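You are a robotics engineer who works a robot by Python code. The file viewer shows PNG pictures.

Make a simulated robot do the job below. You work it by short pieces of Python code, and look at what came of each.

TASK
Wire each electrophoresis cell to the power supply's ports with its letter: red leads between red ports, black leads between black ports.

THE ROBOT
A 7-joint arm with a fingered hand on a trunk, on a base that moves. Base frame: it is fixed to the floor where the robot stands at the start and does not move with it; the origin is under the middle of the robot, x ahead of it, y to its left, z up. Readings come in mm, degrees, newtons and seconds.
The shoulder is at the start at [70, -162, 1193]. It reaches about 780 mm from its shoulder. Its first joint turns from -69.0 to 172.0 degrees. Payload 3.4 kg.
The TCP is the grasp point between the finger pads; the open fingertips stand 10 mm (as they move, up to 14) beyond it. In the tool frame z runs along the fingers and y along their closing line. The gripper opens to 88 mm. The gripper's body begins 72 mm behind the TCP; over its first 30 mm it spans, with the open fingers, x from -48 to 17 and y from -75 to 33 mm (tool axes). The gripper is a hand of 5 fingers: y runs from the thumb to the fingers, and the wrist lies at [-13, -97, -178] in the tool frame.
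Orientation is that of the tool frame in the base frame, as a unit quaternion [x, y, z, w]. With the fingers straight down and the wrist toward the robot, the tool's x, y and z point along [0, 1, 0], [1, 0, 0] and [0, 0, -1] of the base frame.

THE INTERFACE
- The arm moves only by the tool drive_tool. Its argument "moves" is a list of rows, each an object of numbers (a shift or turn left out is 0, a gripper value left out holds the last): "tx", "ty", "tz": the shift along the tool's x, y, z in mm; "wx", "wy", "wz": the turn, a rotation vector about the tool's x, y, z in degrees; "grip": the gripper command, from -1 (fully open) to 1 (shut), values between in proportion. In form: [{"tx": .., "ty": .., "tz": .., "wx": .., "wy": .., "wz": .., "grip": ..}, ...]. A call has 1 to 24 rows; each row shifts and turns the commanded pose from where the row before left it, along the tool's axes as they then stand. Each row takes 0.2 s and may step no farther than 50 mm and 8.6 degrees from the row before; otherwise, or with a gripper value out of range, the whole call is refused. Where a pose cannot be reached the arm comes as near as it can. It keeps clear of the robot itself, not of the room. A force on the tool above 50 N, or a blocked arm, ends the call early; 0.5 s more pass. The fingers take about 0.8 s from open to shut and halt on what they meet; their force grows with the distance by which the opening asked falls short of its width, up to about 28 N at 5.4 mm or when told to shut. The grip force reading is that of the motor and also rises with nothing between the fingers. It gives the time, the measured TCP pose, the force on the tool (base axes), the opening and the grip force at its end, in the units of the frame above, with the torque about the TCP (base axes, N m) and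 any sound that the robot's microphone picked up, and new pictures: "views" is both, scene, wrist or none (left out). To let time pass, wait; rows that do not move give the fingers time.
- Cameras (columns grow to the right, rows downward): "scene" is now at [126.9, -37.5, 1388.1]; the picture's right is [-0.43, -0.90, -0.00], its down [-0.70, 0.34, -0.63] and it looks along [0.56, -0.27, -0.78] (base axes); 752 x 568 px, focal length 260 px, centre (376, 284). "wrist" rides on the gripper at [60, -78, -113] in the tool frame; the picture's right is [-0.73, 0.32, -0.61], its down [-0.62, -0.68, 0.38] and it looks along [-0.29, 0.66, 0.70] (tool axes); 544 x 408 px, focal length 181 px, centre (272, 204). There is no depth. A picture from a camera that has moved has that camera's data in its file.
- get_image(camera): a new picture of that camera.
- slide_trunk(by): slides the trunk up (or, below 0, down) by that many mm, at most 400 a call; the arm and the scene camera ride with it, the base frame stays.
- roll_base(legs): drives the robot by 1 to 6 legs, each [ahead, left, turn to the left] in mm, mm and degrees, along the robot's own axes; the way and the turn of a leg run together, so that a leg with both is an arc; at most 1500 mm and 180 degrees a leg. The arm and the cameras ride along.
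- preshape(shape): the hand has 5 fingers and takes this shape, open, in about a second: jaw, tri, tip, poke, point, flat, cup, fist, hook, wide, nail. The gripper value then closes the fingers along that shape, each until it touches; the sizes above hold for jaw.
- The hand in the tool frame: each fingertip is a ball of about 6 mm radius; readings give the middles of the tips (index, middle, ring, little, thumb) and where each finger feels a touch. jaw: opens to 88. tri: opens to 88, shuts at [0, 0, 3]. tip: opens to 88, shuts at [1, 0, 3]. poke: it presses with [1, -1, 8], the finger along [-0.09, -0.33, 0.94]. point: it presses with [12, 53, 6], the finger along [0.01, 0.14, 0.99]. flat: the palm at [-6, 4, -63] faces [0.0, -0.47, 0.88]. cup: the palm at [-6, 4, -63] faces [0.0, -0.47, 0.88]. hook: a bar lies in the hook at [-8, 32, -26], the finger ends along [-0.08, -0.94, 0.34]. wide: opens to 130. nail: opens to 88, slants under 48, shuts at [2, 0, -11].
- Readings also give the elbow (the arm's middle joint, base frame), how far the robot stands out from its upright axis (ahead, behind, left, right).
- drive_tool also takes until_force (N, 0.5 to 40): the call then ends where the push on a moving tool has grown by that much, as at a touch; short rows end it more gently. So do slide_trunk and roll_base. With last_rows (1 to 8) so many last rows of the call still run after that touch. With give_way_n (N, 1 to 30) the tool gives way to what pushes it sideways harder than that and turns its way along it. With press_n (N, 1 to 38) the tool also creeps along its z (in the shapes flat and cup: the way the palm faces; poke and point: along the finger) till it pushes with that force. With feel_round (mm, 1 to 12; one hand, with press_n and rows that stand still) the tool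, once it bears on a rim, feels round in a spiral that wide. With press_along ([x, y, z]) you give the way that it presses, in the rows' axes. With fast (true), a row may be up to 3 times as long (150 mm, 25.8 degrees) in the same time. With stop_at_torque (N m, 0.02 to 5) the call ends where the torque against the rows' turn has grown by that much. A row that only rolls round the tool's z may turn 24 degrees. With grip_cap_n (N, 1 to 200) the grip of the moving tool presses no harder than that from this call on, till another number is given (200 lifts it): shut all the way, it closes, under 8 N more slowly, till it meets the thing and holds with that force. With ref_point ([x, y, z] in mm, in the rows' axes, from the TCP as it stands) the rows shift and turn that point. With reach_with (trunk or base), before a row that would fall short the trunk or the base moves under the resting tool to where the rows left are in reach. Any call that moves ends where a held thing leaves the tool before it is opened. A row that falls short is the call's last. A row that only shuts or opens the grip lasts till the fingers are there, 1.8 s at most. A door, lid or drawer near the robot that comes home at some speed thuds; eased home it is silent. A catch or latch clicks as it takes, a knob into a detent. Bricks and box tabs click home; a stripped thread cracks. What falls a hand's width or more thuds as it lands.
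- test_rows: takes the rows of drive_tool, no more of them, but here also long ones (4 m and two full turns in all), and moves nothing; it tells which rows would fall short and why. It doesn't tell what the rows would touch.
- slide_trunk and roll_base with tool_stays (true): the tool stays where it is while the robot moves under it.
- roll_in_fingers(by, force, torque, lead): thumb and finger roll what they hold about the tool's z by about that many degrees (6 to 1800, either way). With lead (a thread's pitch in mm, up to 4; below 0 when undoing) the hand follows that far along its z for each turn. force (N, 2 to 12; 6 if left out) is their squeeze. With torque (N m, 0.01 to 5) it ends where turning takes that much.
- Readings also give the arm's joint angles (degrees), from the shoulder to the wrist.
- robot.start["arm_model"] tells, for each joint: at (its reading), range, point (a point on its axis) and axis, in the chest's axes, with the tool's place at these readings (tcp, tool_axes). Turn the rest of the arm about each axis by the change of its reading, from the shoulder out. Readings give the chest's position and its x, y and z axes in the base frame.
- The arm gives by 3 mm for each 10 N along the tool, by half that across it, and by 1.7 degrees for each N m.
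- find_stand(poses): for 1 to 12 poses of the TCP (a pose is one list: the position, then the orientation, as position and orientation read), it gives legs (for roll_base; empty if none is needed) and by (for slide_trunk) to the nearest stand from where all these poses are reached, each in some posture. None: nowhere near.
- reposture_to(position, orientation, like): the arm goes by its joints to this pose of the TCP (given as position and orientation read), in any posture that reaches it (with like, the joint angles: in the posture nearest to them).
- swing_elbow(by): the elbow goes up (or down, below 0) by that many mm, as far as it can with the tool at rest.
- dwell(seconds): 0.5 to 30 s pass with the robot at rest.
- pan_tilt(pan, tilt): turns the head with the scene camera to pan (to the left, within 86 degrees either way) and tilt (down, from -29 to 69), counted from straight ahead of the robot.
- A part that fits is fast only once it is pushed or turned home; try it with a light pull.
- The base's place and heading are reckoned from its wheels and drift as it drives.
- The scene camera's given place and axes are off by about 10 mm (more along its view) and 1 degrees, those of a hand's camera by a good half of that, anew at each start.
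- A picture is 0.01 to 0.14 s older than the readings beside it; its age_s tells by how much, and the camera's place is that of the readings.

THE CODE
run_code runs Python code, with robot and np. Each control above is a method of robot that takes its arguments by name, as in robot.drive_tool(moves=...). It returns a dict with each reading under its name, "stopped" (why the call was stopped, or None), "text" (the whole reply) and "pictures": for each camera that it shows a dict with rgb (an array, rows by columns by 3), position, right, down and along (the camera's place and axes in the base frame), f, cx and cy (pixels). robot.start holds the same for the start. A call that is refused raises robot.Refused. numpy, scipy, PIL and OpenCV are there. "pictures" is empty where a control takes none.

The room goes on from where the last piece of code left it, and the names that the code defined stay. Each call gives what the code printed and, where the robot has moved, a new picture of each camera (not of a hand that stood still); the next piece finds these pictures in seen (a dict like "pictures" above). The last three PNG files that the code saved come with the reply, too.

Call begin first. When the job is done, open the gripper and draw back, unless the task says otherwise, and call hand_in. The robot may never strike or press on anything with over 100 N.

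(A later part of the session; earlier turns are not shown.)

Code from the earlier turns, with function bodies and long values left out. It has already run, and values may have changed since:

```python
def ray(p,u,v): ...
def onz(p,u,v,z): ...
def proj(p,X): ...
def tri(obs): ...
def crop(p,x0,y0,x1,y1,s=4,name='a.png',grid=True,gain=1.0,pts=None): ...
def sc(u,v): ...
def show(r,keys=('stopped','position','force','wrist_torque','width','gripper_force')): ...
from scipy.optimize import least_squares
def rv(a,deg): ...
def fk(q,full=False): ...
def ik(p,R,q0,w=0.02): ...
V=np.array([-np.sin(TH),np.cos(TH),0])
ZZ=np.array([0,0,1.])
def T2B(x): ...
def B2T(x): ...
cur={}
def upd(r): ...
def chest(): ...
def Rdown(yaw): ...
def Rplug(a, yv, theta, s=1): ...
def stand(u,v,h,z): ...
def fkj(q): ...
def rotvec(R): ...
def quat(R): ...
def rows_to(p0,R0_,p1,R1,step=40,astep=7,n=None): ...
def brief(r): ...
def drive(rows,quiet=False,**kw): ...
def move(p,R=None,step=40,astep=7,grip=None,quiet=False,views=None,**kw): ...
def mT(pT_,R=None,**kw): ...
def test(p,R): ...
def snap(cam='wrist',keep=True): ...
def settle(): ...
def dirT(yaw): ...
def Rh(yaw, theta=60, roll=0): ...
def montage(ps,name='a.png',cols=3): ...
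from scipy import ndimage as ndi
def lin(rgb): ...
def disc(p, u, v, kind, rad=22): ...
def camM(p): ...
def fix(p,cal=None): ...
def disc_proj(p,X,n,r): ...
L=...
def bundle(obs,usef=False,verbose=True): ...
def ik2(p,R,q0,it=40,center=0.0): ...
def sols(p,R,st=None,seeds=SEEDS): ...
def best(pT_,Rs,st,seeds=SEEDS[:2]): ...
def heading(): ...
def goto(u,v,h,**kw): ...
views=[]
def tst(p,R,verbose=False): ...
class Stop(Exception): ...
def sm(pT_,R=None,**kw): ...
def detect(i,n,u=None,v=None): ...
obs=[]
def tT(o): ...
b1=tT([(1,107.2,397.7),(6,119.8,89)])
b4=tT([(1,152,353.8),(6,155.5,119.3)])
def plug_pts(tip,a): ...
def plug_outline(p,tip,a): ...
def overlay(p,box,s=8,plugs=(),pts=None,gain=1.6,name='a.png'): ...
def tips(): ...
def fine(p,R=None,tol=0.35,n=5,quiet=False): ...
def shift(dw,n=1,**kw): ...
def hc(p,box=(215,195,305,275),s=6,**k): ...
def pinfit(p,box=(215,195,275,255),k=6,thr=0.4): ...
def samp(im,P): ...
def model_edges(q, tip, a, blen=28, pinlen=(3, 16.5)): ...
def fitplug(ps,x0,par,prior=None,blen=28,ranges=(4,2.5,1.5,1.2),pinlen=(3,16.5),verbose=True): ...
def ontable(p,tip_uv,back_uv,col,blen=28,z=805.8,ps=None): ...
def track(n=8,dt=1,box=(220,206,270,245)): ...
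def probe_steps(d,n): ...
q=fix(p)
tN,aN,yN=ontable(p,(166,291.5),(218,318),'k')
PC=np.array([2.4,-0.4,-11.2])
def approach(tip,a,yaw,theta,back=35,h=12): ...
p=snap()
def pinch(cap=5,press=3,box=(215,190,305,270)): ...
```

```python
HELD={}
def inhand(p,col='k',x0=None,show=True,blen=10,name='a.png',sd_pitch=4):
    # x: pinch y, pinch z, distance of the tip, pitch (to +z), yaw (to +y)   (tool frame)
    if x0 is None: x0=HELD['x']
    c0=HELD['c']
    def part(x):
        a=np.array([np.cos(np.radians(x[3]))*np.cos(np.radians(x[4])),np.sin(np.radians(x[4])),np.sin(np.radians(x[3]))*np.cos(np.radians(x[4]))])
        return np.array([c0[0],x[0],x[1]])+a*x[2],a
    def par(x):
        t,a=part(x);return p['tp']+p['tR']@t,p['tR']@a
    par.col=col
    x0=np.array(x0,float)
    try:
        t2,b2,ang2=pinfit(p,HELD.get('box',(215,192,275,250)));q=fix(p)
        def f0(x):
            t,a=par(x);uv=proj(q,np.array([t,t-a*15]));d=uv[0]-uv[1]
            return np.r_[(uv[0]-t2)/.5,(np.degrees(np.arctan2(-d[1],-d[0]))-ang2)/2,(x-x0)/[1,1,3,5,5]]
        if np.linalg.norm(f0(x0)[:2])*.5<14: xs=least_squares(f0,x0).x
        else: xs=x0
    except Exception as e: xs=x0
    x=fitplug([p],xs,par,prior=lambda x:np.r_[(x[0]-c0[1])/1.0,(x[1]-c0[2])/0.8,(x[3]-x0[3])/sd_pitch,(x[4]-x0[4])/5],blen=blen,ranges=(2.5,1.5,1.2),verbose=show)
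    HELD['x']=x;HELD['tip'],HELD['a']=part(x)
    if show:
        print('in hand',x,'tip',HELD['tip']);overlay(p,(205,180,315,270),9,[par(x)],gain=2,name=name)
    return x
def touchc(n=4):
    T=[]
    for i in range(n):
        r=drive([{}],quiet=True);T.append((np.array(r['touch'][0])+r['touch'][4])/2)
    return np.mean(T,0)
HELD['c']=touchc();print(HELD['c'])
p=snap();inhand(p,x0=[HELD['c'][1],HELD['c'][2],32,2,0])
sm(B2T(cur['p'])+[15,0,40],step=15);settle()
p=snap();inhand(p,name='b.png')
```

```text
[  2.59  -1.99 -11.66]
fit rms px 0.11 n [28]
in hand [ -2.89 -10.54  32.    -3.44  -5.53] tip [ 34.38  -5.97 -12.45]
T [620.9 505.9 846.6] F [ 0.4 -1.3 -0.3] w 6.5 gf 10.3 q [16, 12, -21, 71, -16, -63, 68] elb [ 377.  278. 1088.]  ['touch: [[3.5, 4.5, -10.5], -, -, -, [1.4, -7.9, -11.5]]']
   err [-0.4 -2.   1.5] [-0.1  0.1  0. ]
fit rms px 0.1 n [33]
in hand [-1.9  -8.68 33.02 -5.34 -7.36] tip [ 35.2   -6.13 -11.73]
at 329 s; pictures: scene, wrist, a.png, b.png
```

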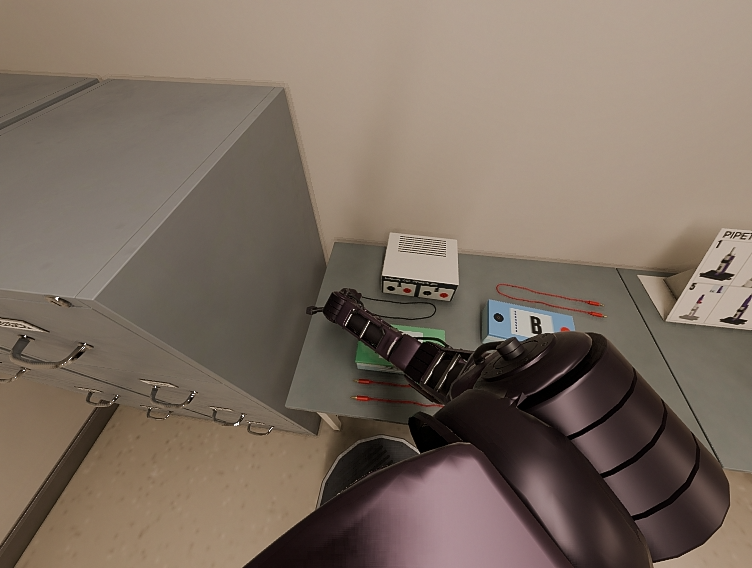

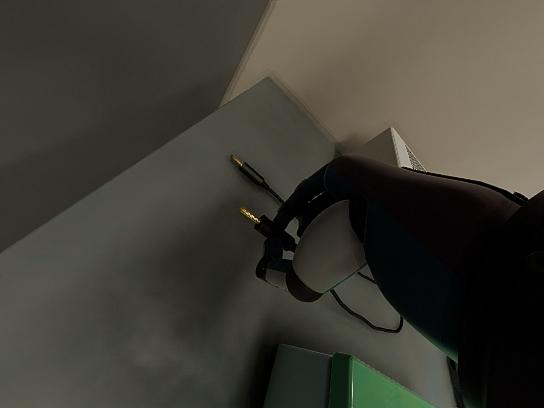

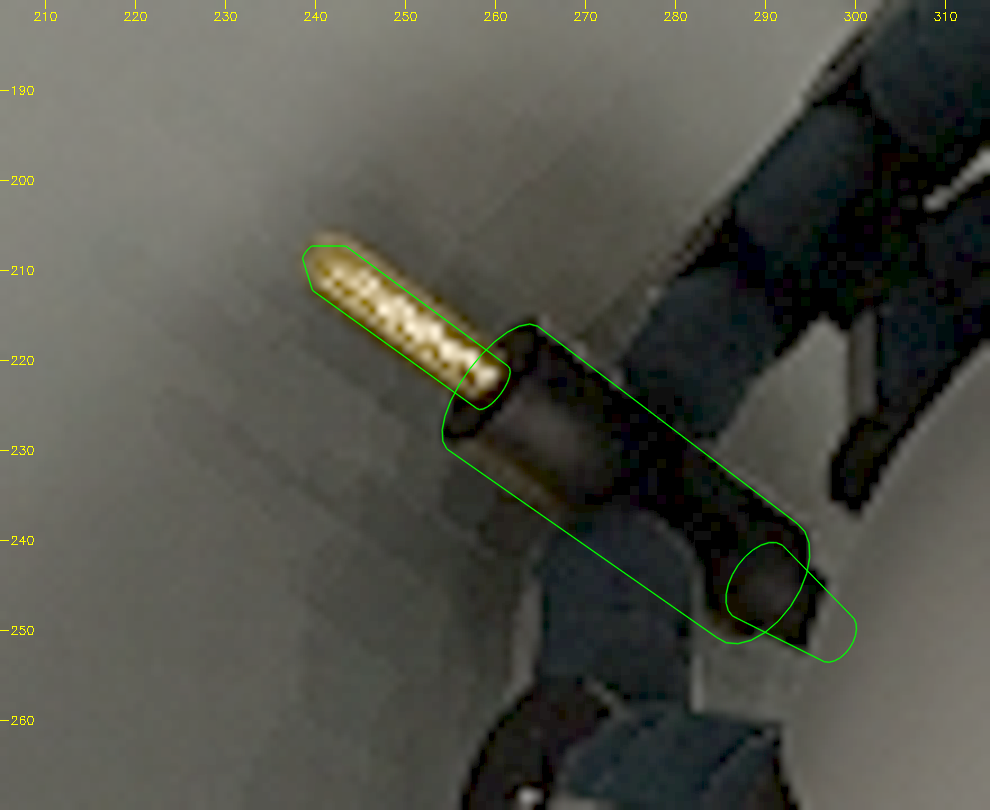

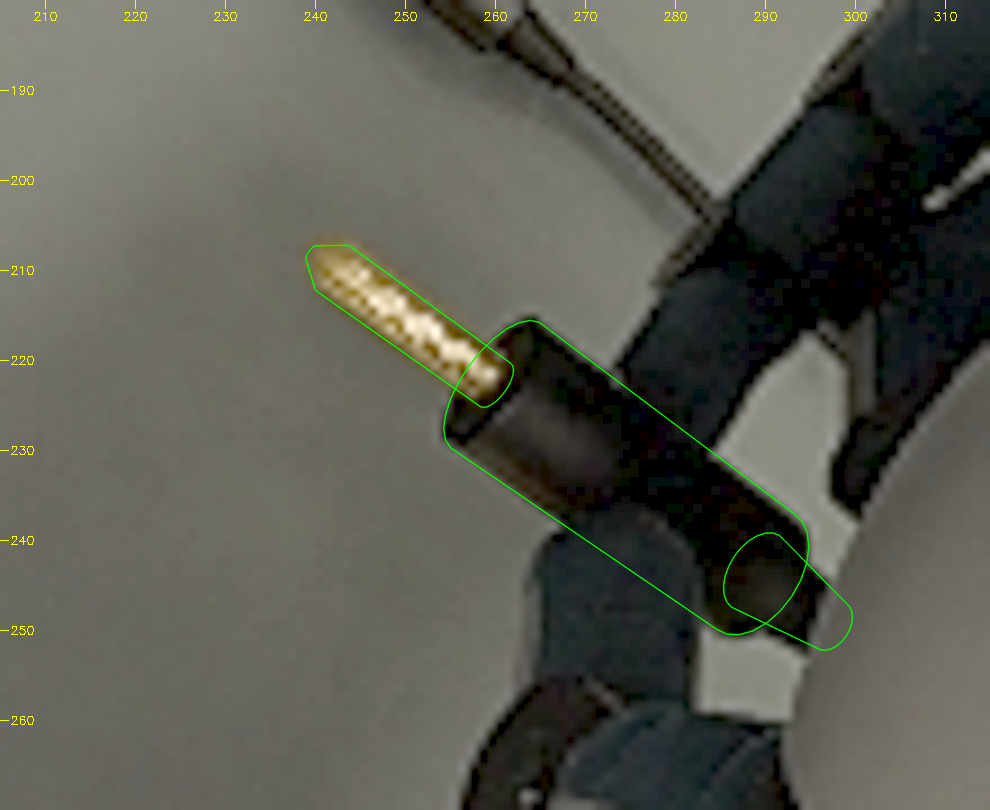

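```python
DIM=dict(pin=18.,rb=5.8,rp=2.0)
def model_edges(q,tip,a,blen=28,pinlen=(4,16.0),ex=(0,0,0)):
    P=[];K=[];cam=q['position'];pin=DIM['pin']+ex[2];rb=DIM['rb']+ex[0];rp=DIM['rp']+ex[1]
    def side(s_,r_,k):
        c=tip-a*s_;w=cam-c;w=w-a*(w@a);D=np.linalg.norm(w);w/=D;n=np.cross(a,w)
        for sg in (1,-1):
            P.append(c+r_*(sg*n*np.sqrt(1-(r_/D)**2)+w*r_/D));K.append((k,sg*n))
    for s_ in np.linspace(*pinlen,7): side(s_,rp,'pin')
    for s_ in np.linspace(pin+1.5,pin+blen,max(4,int(blen/2))): side(s_,rb,'body')
    c=tip-a*pin;w=cam-c;front=(w@a)>0;w=w-a*(w@a);w/=np.linalg.norm(w);n=np.cross(a,w)
    for t in (-.85,-.7,-.55,.55,.7,.85):
        P.append(c+rb*(t*n+(-1 if front else 1)*np.sqrt(1-t*t)*w));K.append(('face',a))
    for t in range(2): P.append(tip-a*0.2);K.append(('tip',a))
    return np.array(P),K
def fitplug(ps,x0,par,prior=None,blen=28,ranges=(4,2.5,1.5,1.2),pinlen=(4,16),verbose=True):
    qs=[fix(p) for p in ps];x=np.r_[np.array(x0,float),0,0,0]
    for rg in ranges:
        tip,a=par(x[:-3]);data=[]
        for p,q in zip(ps,qs):
            im=ndi.gaussian_filter(255*(p['rgb']/255.)**0.8,(0.5,0.5,0))
            P,K=model_edges(q,tip,a,blen,pinlen,x[-3:]);uv=proj(q,P)
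            N=proj(q,P+0.3*np.array([k[1] for k in K]))-uv
            ax=proj(q,P+0.3*a)-uv;ax/=np.linalg.norm(ax,axis=1)[:,None]
            isside=np.array([k[0] in('pin','body') for k in K])
            N=np.where(isside[:,None],N-ax*(N*ax).sum(1)[:,None],N);N/=np.linalg.norm(N,axis=1)[:,None]
            t=np.arange(-rg-.5,rg+.51,.1);prof=samp(im,uv[:,None]+N[:,None]*t[None,:,None])
            tg=np.zeros(len(P));wt=np.zeros(len(P))
            for i,(k,_) in enumerate(K):
                pr=prof[i]
                if k in('pin','tip'): sig=np.minimum(pr[:,0],pr[:,1]*1.25)-pr[:,2];gr=-(sig[10:]-sig[:-10])
                elif par.col=='r': sig=pr[:,0]-pr[:,1];gr=-(sig[10:]-sig[:-10])
                else: sig=pr.mean(1);gr=(sig[10:]-sig[:-10])
                tt=t[5:-5];j=np.argmax(gr*np.exp(-.5*(tt/rg/1.2)**2));
                if 0<j<len(tt)-1 and gr[j]>4: tg[i]=tt[j];wt[i]=min(1,gr[j]/15)
            data.append((q,uv+N*tg[:,None],N,wt))
        def f(x):
            tip,a=par(x[:-3]);res=[]
            for q,tgt,N,wt in data:
                P,K=model_edges(q,tip,a,blen,pinlen,x[-3:]);r_=((proj(q,P)-tgt)*N).sum(1)*wt/0.4
                res.append(np.sign(r_)*1.5*np.sqrt(np.log1p((r_/1.5)**2)))
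            if prior: res.append(prior(x[:-3]))
            res.append(x[-3:]/[.4,.3,.6])
            return np.concatenate(res)
        s=least_squares(f,x);x=s.x
    if verbose: print('fit med px',round(float(np.median(np.abs(s.fun)))*.4,2),'n',[int((d[3]>0).sum()) for d in data],'dims',x[-3:])
    return x[:-3]
for i,v_ in enumerate(views): print(i,B2T(v_['tp']).round(0),end='; ')
print()
for i in (9,10,12,13):
    v_=views[i];q=fix(v_);ontable(v_,proj(q,b1),proj(q,b4),'k',z=805.6,blen=20)
```

```text
0 [ 612.  348. 1001.]; 1 [632. 331. 939.]; 2 [638. 330. 912.]; 3 [650. 228. 897.]; 4 [619. 232. 932.]; 5 [560. 328. 931.]; 6 [518. 331. 948.]; 7 [542. 329. 951.]; 8 [541. 402. 962.]; 9 [658. 534. 837.]; 10 [658. 538. 811.]; 11 [659. 537. 810.]; 12 [659. 538. 826.]; 13 [659. 537. 847.]; 14 [657. 541. 796.]; 15 [657. 542. 796.]; 16 [658. 542. 808.]; 17 [658. 542. 808.]; 18 [658. 542. 808.]; 19 [658. 542. 808.]; 20 [658. 542. 808.]; 21 [658. 542. 808.]; 22 [658. 542. 808.]; 23 [658. 542. 808.]; 24 [658. 542. 808.]; 25 [658. 542. 808.]; 26 [658. 542. 808.]; 27 [658. 542. 808.]; 28 [658. 542. 808.]; 29 [666. 512. 862.]; 30 [662. 546. 823.]; 31 [663. 547. 810.]; 32 [662. 545. 821.]; 33 [600. 470. 960.]; 34 [650. 480. 900.]; 35 [604. 507. 805.]; 36 [606. 508. 805.]; 37 [621. 506. 846.]; 
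fit med px 0.1 n [36] dims [-0.06 -0.17 -0.66]
plug tip [658.4  573.96] yaw 88.9
fit med px 0.11 n [42] dims [-0.06 -0.23 -0.53]
plug tip [658.96 574.99] yaw 88.9
fit med px 0.0 n [15] dims [0.41 0.   0.  ]
plug tip [647.75 575.25] yaw 108.5
fit med px 0.1 n [33] dims [-0.07 -0.16 -0.64]
plug tip [659.01 574.56] yaw 89.2
at 329 s; pictures: none, as the robot has not moved
```

```python
DIM.update(pin=17.3,rb=5.75,rp=1.8);PIN=17.3
inhand(views[37],x0=[-2,-11.6,32,2,0],sd_pitch=1.5)
inhand(views[37],x0=[-2,-11.6,32,2,0],sd_pitch=10,name=None)
inhand(views[36],x0=[-2,-11.6,32,2,0],sd_pitch=10,name=None)
inhand(views[36],x0=[-2,-11.6,32,2,0],sd_pitch=1.5,name='b.png')
def Rfor(a_w,y_w,a_t=None):
    # hand orientation that lays the held plug along a_w with tool y near y_w
    a_t=HELD['a'] if a_t is None else a_t
    def fr(a,y): a=a/np.linalg.norm(a);y=y-a*(a@y);y/=np.linalg.norm(y);return np.stack([a,y,np.cross(a,y)],1)
    return fr(np.array(a_w,float),np.array(y_w,float))@fr(a_t,np.array([0,1.,0])).T
Rc=Rfor(-ZZ,dirT(100))
for pT_,R in [((600,470,900),Rplug(V-0.3*ZZ,dirT(15),90)),((560,450,960),Rplug(V-ZZ,dirT(45),90)),((530,425,975),Rc)]:
    print(sols(T2B(pT_),R)[:1], tst(T2B(pT_),R)['text'][:100])
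```

```text
fit med px 0.09 n [31] dims [-0.06  0.21 -0.68]
in hand [ -3.38 -10.85  32.24   1.7   -2.49] tip [34.78 -4.78 -9.89]
fit med px 0.09 n [31] dims [-0.09  0.2  -0.46]
in hand [ -3.44 -10.87  32.53  -0.35  -3.82] tip [ 35.04  -5.6  -11.07]
fit med px 0.18 n [32] dims [-0.6   0.17 -0.27]
in hand [ -2.34 -11.32  31.36   2.86  -3.41] tip [33.86 -4.21 -9.76]
fit med px 0.18 n [32] dims [-0.6   0.16 -0.21]
in hand [ -2.36 -11.33  31.45   2.09  -3.91] tip [ 33.94  -4.5  -10.19]
[(4.0, array([ 10.,  -1.,  -6.,  85., -41., -77.,  45.]), array([ 314.,  311., 1072.]))] every row is in reach
fingertips at the last pose, as now bent (base frame): [[751.0, 177.0, 910.0],
[(5.0, array([ -3.,  -3., -19.,  91., -81., -74.,  40.]), array([ 252.,  276., 1062.]))] every row is in reach
fingertips at the last pose, as now bent (base frame): [[702.0, 183.0, 967.0],
[(41.0, array([ -23.,   33.,  -28.,  103., -111.,  -36.,   48.]), array([ 306.,   79., 1116.]))] every row is in reach
fingertips at the last pose, as now bent (base frame): [[651.0, 172.0, 973.0],
at 329 s; pictures: scene, wrist, a.png, b.png
```

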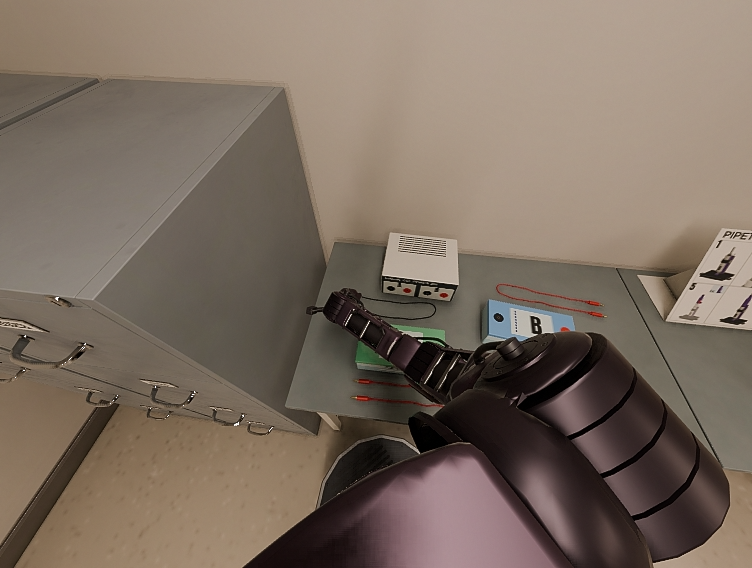

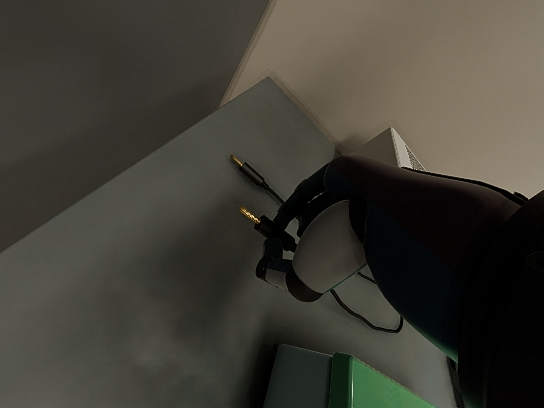

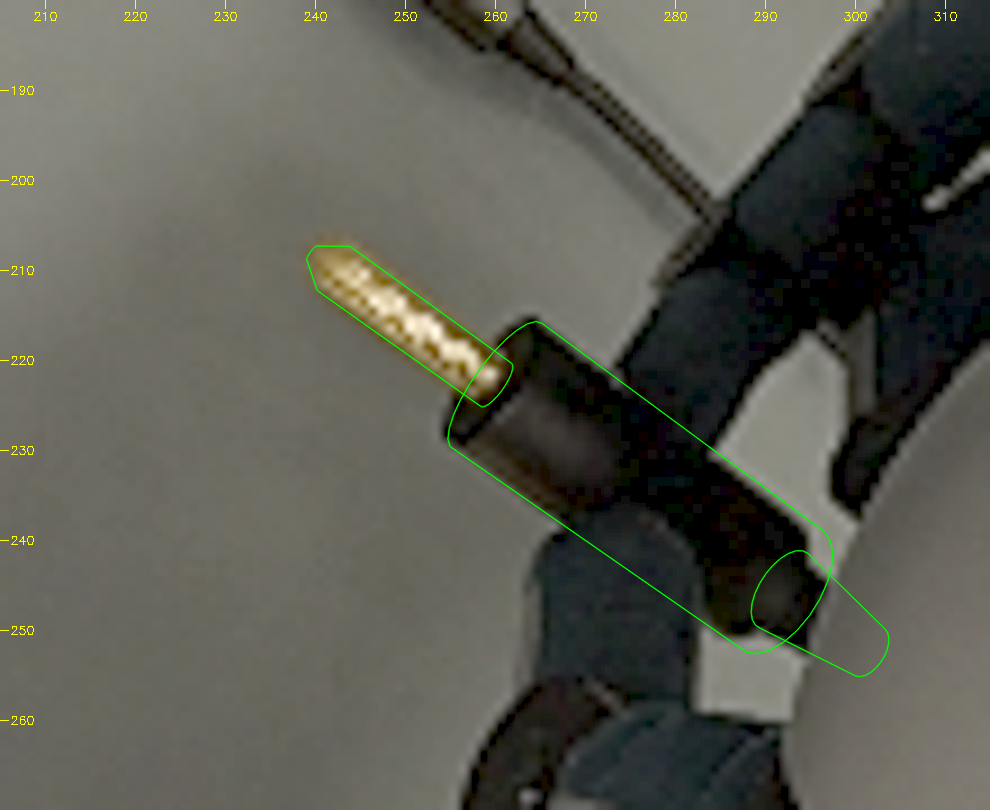

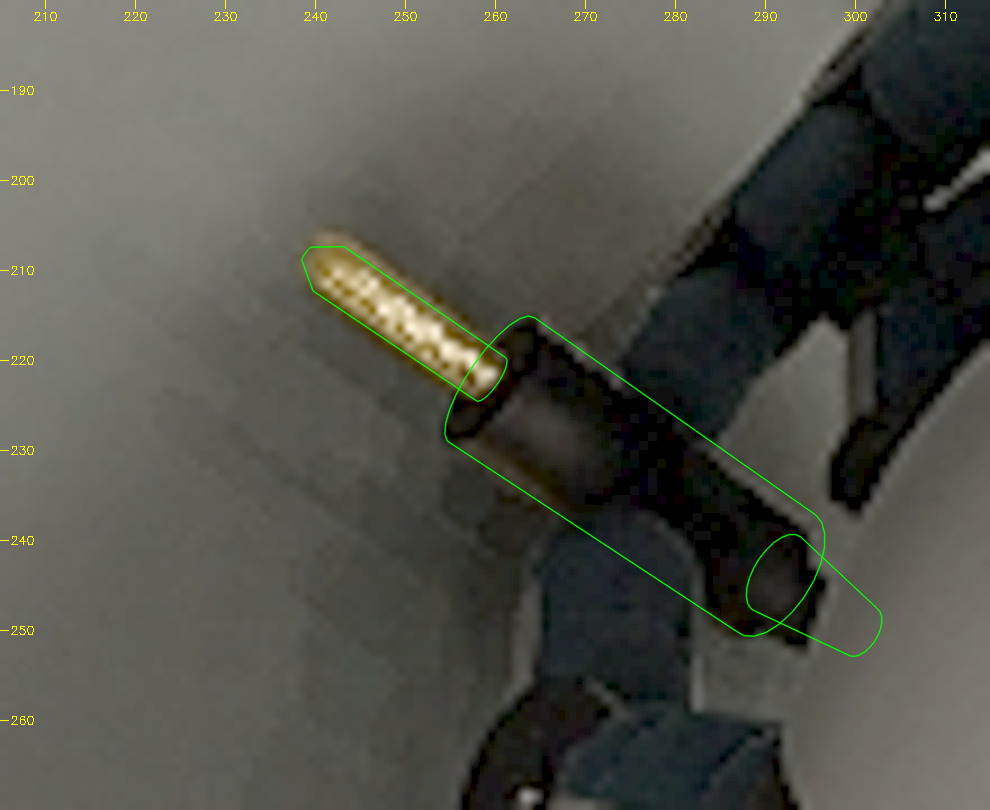

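```python
def pinchw(): return cur['p']+cur['R']@HELD['c']
def mp(cT,R,**k): return sm(B2T(T2B(cT)-R@HELD['c']),R,**k)
Rp=Rh(90,68)
mp((645,510,825),Rp,step=15,astep=5);settle()
ims=[hc(snap(),(215,190,315,270))]
for i in range(5):
    r=shift([0,0,-3.5],4,until_force=4,quiet=True)
    r=settle();print(B2T(pinchw()),B2T(r['mean force']),cur['R'].T@r['wrist_torque'],r['touch'],r['gripper_force'])
    ims.append(hc(snap(),(215,190,315,270)))
    if r['mean force'][2]>3: break
montage(ims,cols=3)
```

```text
T [647.9 512.5 813. ] F [ 0.2  0.6 -0.3] w 5.9 gf 9.7 q [15, 14, -16, 58, -8, -33, 74] elb [ 384.  266. 1087.]  ['touch: [[4.5, 4.2, -11.4], -, -, -, [2.6, -7.7, -11.2]]']
   err [ 0.9  0.6 -0.2] [ 0.2  0.1 -0.4]
[645.3  511.24 822.98] [ 0.03  0.07 -0.19] [-0.    0.01 -0.01] [[4.0, 4.2, -9.9], None, None, None, [3.2, -7.9, -10.8]] 9.4
[646.18 510.76 818.18] [-0.33  0.43 -0.32] [0. 0. 0.] [[4.2, 4.3, -9.9], None, None, None, [2.8, -8.9, -12.0]] 10.2
[646.43 511.43 815.28] [ 0.19 -0.07 -0.24] [-0.01 -0.04  0.02] [[4.8, 3.0, -11.1], None, None, None, [3.7, -8.4, -10.7]] 9.5
[645.18 511.51 810.88] [ 0.42 -0.69  0.17] [-0.01  0.02  0.02] [[4.8, 3.4, -11.4], None, None, None, [3.8, -8.1, -10.9]] 9.5
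[645.3  511.49 808.78] [0.15 0.18 1.44] [ 0.01 -0.05  0.  ] [[4.4, 3.3, -11.3], None, None, None, [4.1, -7.7, -10.6]] 9.3
at 340 s; pictures: scene, wrist, a.png
```

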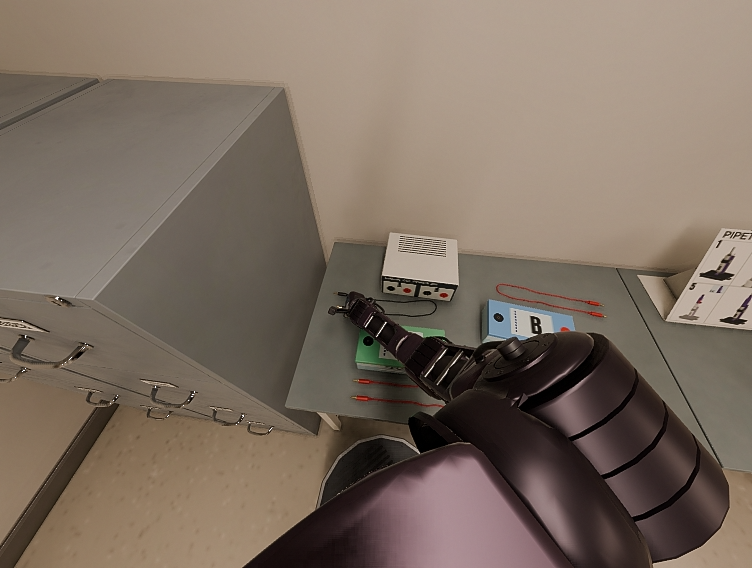

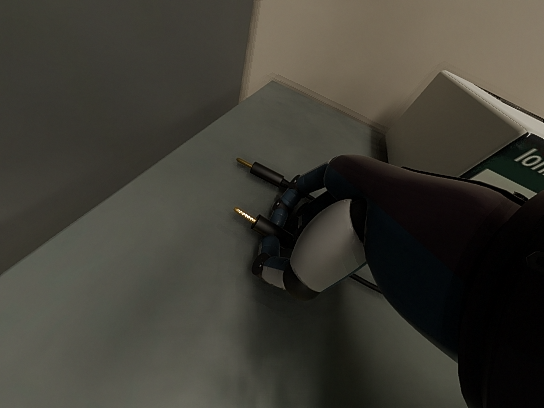

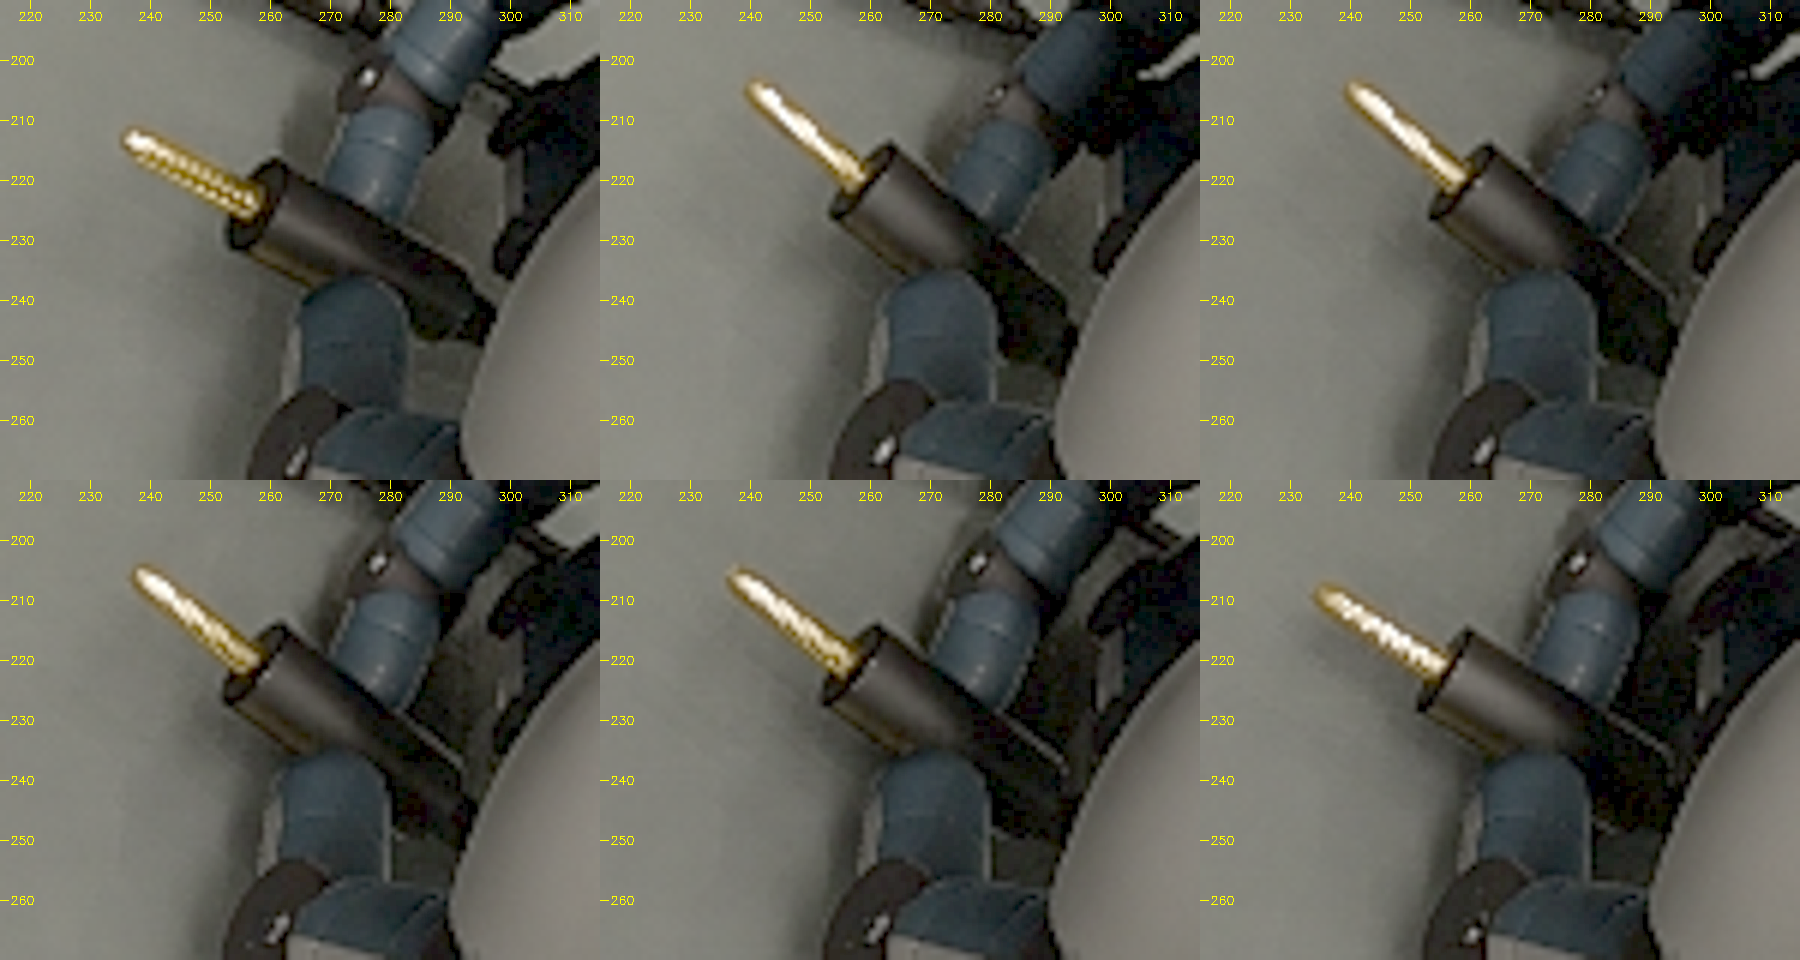

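```python
ims=[]
for i in range(3):
    r=shift([0,0,-1.5],2,quiet=True)
    r=settle();print(B2T(pinchw()),B2T(r['mean force']),cur['R'].T@r['wrist_torque'],r['touch'],r['gripper_force'],r['width'])
    pf=snap();ims.append(hc(pf,(215,190,315,270)))
    if r['mean force'][2]>3.5: break
r=shift([0,0,25],4);settle()
p=snap();ims.append(hc(p,(215,190,315,270)))
montage(ims,cols=2)
```

```text
[645.16 511.09 807.18] [0.08 1.65 3.26] [ 0.01 -0.04  0.03] [[4.4, 3.6, -11.4], None, None, None, [5.2, -8.4, -11.8]] 10.1 6.1
[645.14 510.17 806.08] [-0.8  -0.23  4.14] [ 0.03 -0.    0.  ] [[5.1, 3.5, -10.3], None, None, None, [4.8, -8.9, -10.5]] 10.0 6.0
T [646.3 513.4 817.9] F [-0.4 -1.   0.4] w 4.9 gf 10.0 q [14, 15, -16, 60, -8, -34, 73] elb [ 379.  261. 1086.]  ['touch: [[5.0, 1.8, -10.7], -, -, -, [3.4, -8.9, -12.7]]']
at 344 s; pictures: scene, wrist, a.png
```

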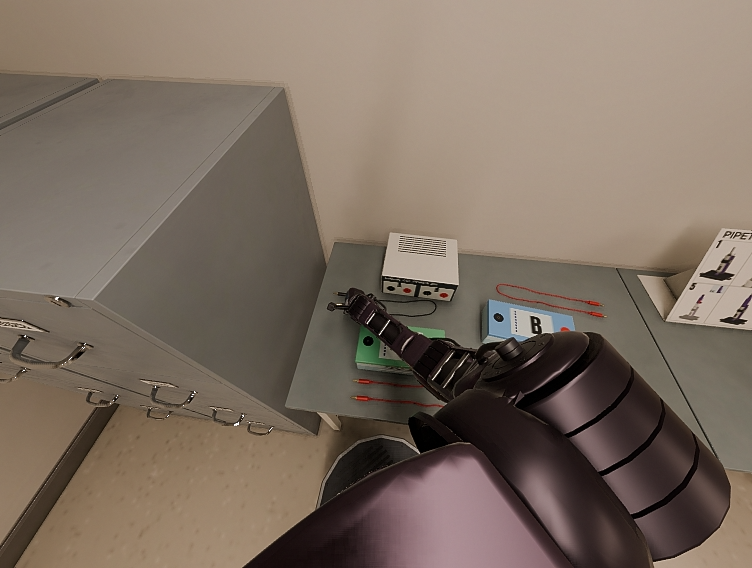

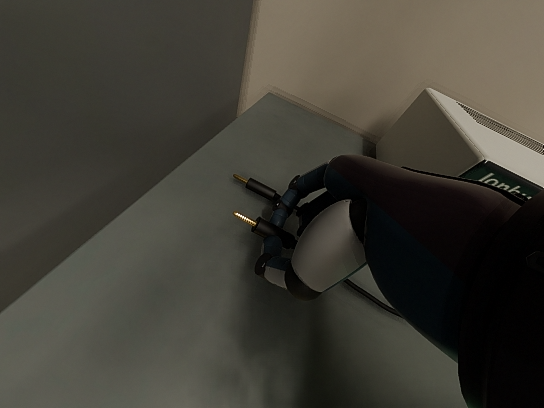

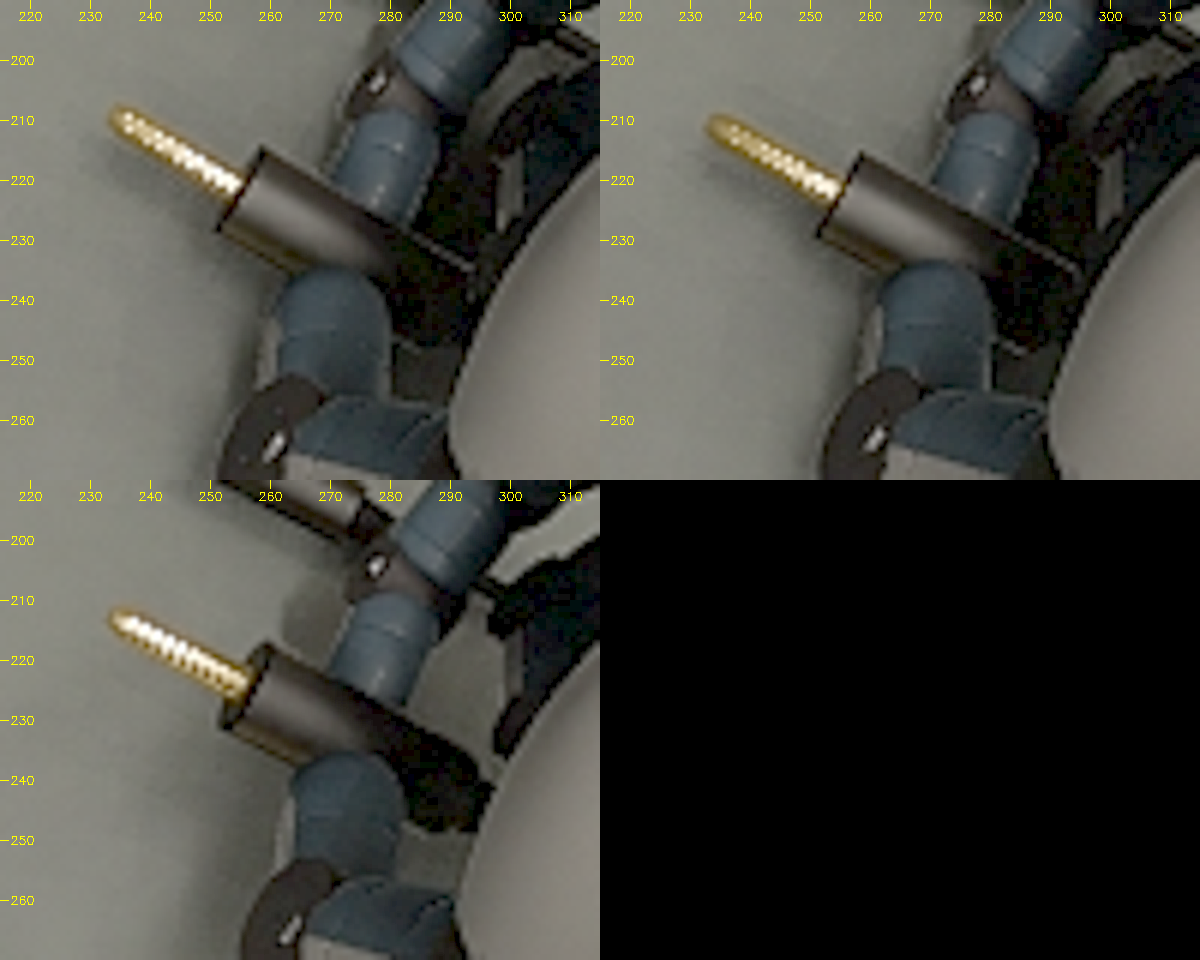

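```python
DIM['body']=30.
def model_edges(q,tip,a,blen=28,pinlen=(4,16.0),ex=(0,0,0)):
    P=[];K=[];cam=q['position'];pin=DIM['pin']+ex[2];rb=DIM['rb']+ex[0];rp=DIM['rp']+ex[1]
    def side(s_,r_,k):
        c=tip-a*s_;w=cam-c;w=w-a*(w@a);D=np.linalg.norm(w);w/=D;n=np.cross(a,w)
        for sg in (1,-1):
            P.append(c+r_*(sg*n*np.sqrt(1-(r_/D)**2)+w*r_/D));K.append((k,sg*n))
    for s_ in np.linspace(*pinlen,7): side(s_,rp,'pin')
    ss=np.linspace(1.5,blen,max(4,int(blen/2))) if blen>0 else [1.5,3.5,5.5,7.5,22,24,26,28]
    for s_ in ss: side(pin+s_,rb,'body')
    c=tip-a*pin;w=cam-c;front=(w@a)>0;w=w-a*(w@a);w/=np.linalg.norm(w);n=np.cross(a,w)
    for t in (-.85,-.7,-.55,.55,.7,.85):
        P.append(c+rb*(t*n+(-1 if front else 1)*np.sqrt(1-t*t)*w));K.append(('face',a))
    if blen<=0 or blen>=28:
        c=tip-a*(pin+DIM['body']);front=((cam-c)@a)>0
        for t in (-.92,-.85,-.78,.78,.85,.92):
            P.append(c+rb*(t*n+(1 if front else -1)*np.sqrt(1-t*t)*w));K.append(('face',-a))
    for t in range(2): P.append(tip-a*0.2);K.append(('tip',a))
    return np.array(P),K
ims=[]
for i,(t_,b_) in {29:((190,232.5),(240,259.5)),34:((166,291.5),(218,318))}.items():
    t,a,y=ontable(views[i],t_,b_,'k',z=805.6)
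    q=fix(views[i]);c=proj(q,t-a*28)
    ims.append(overlay(views[i],(c[0]-35,c[1]-25,c[0]+35,c[1]+25),12,[(t,a)],gain=2,name=None))
t,a,y=ontable(pf,(233,210),(290,241),'k',z=805.6)
print('flat in tool',pf['tR'].T@(t-pf['tp']),pf['tR'].T@a)
ims.append(overlay(pf,(230,203,300,253),12,[(t,a)],gain=2,name=None))
HELD['c']=np.array([4.2,-3,-11.3])
x=inhand(p,x0=[-3,-11,32,5,-3],sd_pitch=10,blen=0,name=None)
ims.append(overlay(p,(230,203,300,253),12,[(p['tp']+p['tR']@HELD['tip'],p['tR']@HELD['a'])],gain=2,name=None))
montage([i[:590,:830] for i in ims],cols=2)
```

```text
fit med px 0.09 n [56] dims [ 0.1  -0.01 -0.24]
plug tip [662.96 579.8 ] yaw 88.0
fit med px 0.1 n [56] dims [-0.13  0.07 -0.25]
plug tip [602.38 541.47] yaw 88.8
fit med px 0.12 n [48] dims [-0.    0.11  0.8 ]
plug tip [648.34 547.07] yaw 85.8
flat in tool [36.59  1.03  2.72] [0.92 0.07 0.38]
fit med px 0.18 n [42] dims [-0.14  0.2   0.31]
in hand [ -3.76 -10.72  32.72   6.01  -8.31] tip [36.4  -8.49 -7.33]
at 344 s; pictures: a.png
```

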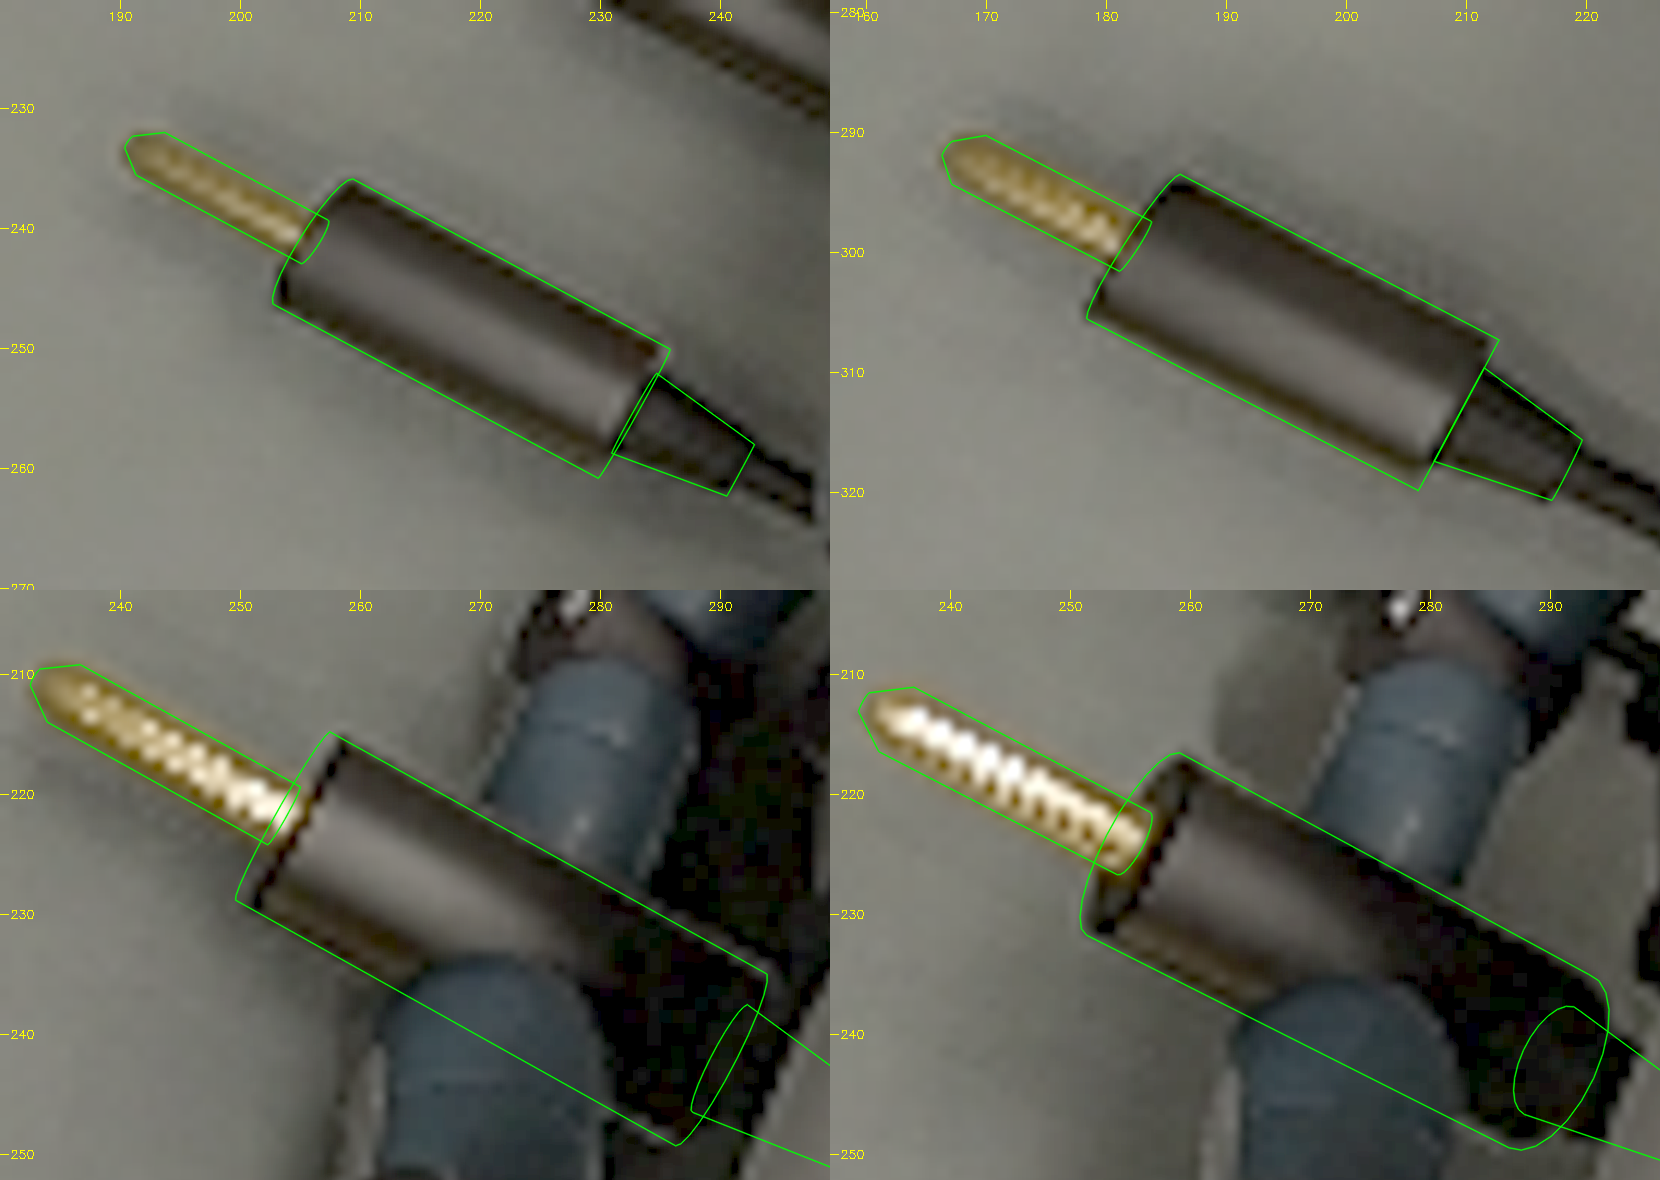

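```python
DIM.update(pin=17.5,body=29.6);PIN=17.5;BODY=29.6
def hview(p=None,box=(220,190,310,265),s=7):
    p=p or snap()
    x=inhand(p,col=HELD.get('col','k'),sd_pitch=8,blen=0,show=False)
    print('   held',x.round(1),'tip',HELD['tip'].round(1),'touch',cur['touch'][0],cur['touch'][4],'w',cur['width'])
    return overlay(p,box,s,[(p['tp']+p['tR']@HELD['tip'],p['tR']@HELD['a'])],gain=2,name=None)
Rc=Rplug(-ZZ,dirT(90),85)
ims=[]
try:
    for pT_,R in [((630,490,870),Rh(100,75)),((600,460,920),Rplug(dirT(115)-0.4*ZZ,dirT(30),80)),((560,440,960),Rplug(dirT(140)-1.3*ZZ,dirT(55),80)),((525,425,975),Rc)]:
        sm(pT_,R,step=15,astep=4,quiet=True);r=settle();brief(r);ims.append(hview())
except Stop: brief(cur)
montage(ims,cols=2)
```

```text
T [630.2 488.5 870.1] F [-0.2 -0.2  0.1] w 5.4 gf 9.7 q [10, 26, -22, 82, 3, -49, 63] elb [ 399.  209. 1098.]  ['touch: [[4.4, 2.8, -11.1], -, -, -, [4.9, -8.7, -11.7]]']
   held [ -3.7 -11.1  33.8   5.9  -5.8] tip [37.6 -7.1 -7.7] touch [4.4, 2.8, -11.1] [4.9, -8.7, -11.7] w 5.4
T [602.  459.9 920.4] F [ 0.2  0.2 -0.4] w 4.8 gf 10.1 q [12, 32, -33, 100, -4, -75, 50] elb [ 416.  190. 1110.]  ['touch: [[5.7, 2.9, -10.8], -, -, -, [4.4, -8.9, -12.1]]']
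   held [ -4.  -10.9  34.2   3.5  -4.4] tip [38.3 -6.7 -8.8] touch [5.7, 2.9, -10.8] [4.4, -8.9, -12.1] w 4.8
T [558.3 441.4 960.4] F [0.1 0.2 0.1] w 4.8 gf 9.8 q [4, 32, -41, 114, -28, -81, 24] elb [ 389.  166. 1106.]  ['touch: [[4.9, 2.7, -11.0], -, -, -, [4.0, -8.9, -12.5]]']
   held [ -4.2 -10.6  34.    1.5  -4.2] tip [38.1 -6.7 -9.7] touch [4.9, 2.7, -11.0] [4.0, -8.9, -12.5] w 4.8
T [526.2 424.7 975.6] F [ 0.  -0.  -0.6] w 4.8 gf 9.8 q [-12, 39, -48, 107, -83, -57, 25] elb [ 355.   94. 1122.]  ['touch: [[4.7, 3.1, -11.0], -, -, -, [5.0, -9.5, -11.6]]']
   held [ -4.5 -10.7  35.4  -0.5  -2.6] tip [ 39.6  -6.2 -11. ] touch [4.7, 3.1, -11.0] [5.0, -9.5, -11.6] w 4.8
at 358 s; pictures: scene, wrist, a.png
```

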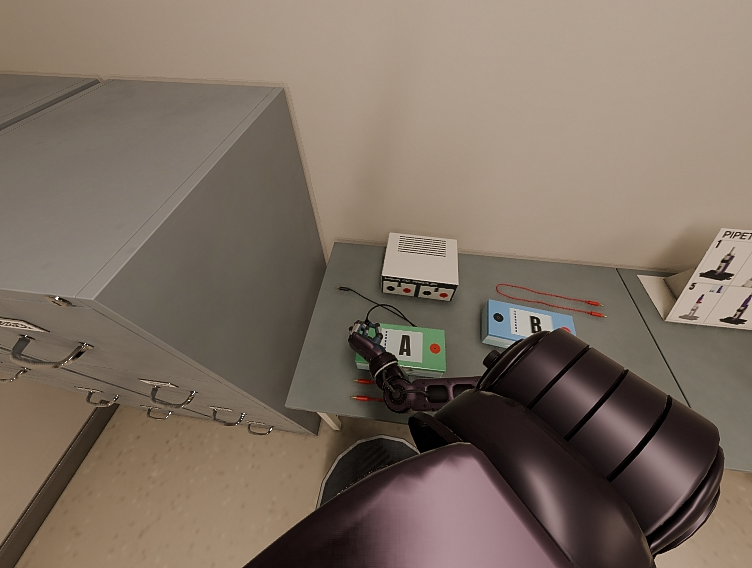

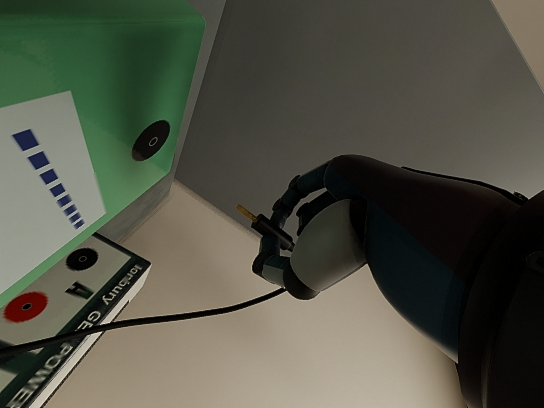

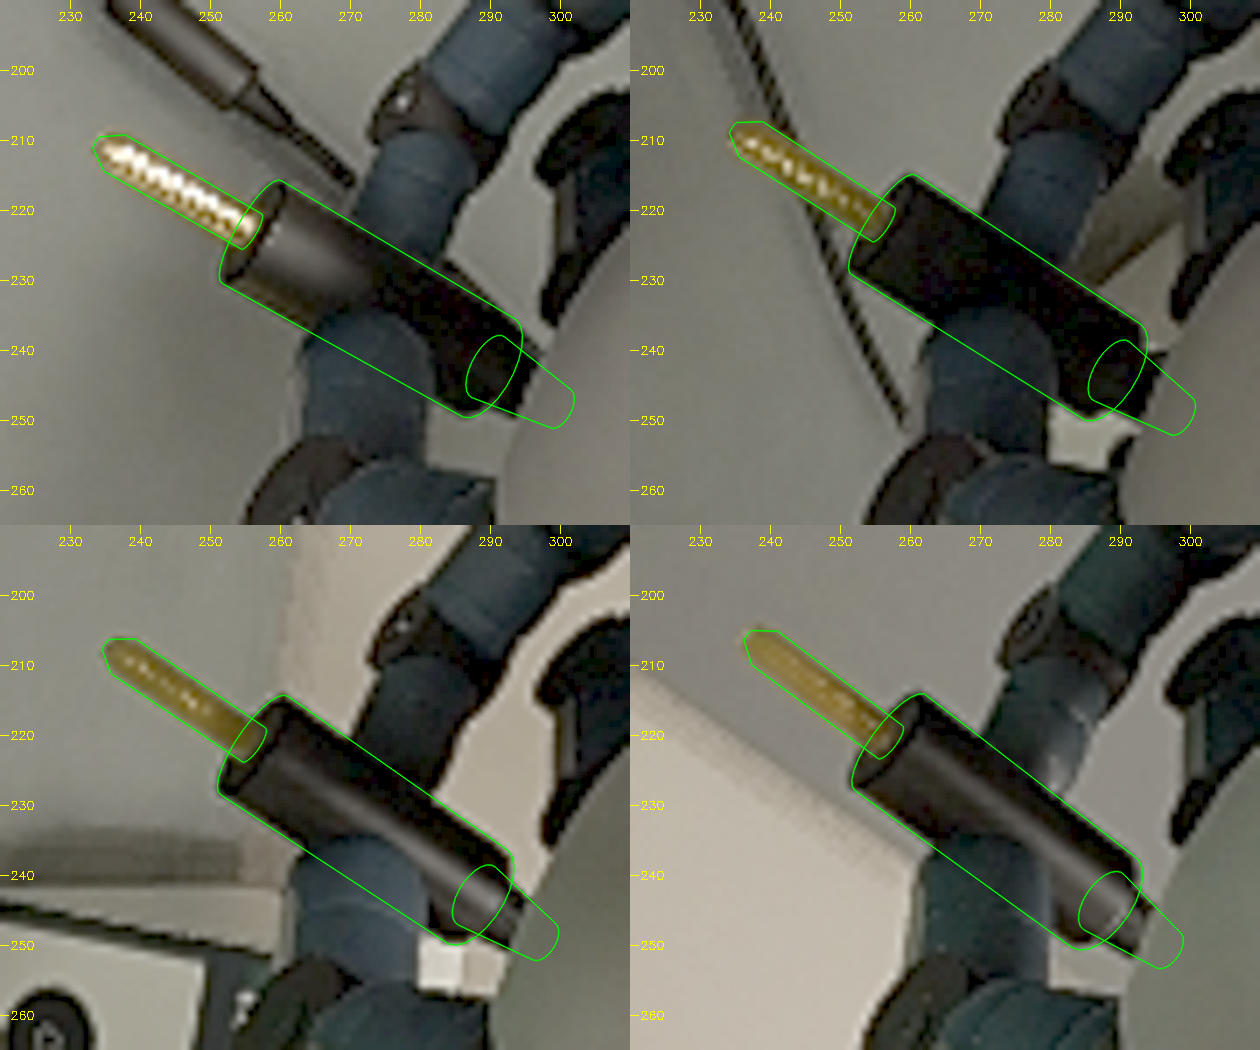

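```python
def tipw(): return cur['p']+cur['R']@HELD['tip']
def seehole(i,n):
    d,ok=detect(i,n)
    if d is None: print('no disc');return
    p=fix(views[i]);c,A=disc_proj(p,L[n],n,14.3 if n[0]!='P' else 13.1)
    print(n,'view',i,'resid px',(d['uv']-c).round(2),'area',round(d['area']/A,2),'ok',ok)
    if ok: obs.append((i,n,d['uv'],d['area']))
seehole(len(views)-1,'Ak')
Rc=Rfor(-ZZ,dirT(90))
ims=[]
for h in (50,38):
    sm(B2T(L['Ak']+[0,0,h]-Rc@HELD['tip']),Rc,step=10,astep=3,quiet=True);settle();brief(cur)
    p=snap();ims.append(hview(p));seehole(len(views)-1,'Ak');print(B2T(tipw()-L['Ak']))
overlay(p,(150,120,310,270),7,[(tipw(),cur['R']@HELD['a'])],[L['Ak']],gain=1.8)
```

```text
Ak view 50 resid px [-1.    0.97] area 1.01 ok True
T [521.  424.7 966.3] F [-0.2  0.1 -0. ] w 4.9 gf 10.0 q [-11, 36, -50, 99, -93, -61, 33] elb [ 348.  106. 1113.]  ['touch: [[5.3, 3.0, -10.5], -, -, -, [4.3, -9.1, -12.0]]']
   held [ -4.  -10.8  34.9  -0.7  -4. ] tip [ 39.   -6.5 -11.2] touch [5.3, 3.0, -10.5] [4.3, -9.1, -12.0] w 4.9
Ak view 51 resid px [0.39 0.26] area 0.97 ok True
[-0.47 -0.41 50.89]
T [521.4 426.3 952.2] F [-0.  -0.2 -0.4] w 4.9 gf 9.4 q [-10, 35, -51, 95, -95, -61, 36] elb [ 345.  113. 1105.]  ['touch: [[4.8, 3.1, -11.4], -, -, -, [4.4, -9.3, -12.0]]']
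   held [ -3.8 -10.8  35.1  -0.4  -4.3] tip [ 39.2  -6.5 -11.1] touch [4.8, 3.1, -11.4] [4.4, -9.3, -12.0] w 4.9
Ak view 52 resid px [ 4.21 -2.99] area 0.72 ok False
[-0.04  1.3  36.54]
at 364 s; pictures: scene, wrist, a.png
```

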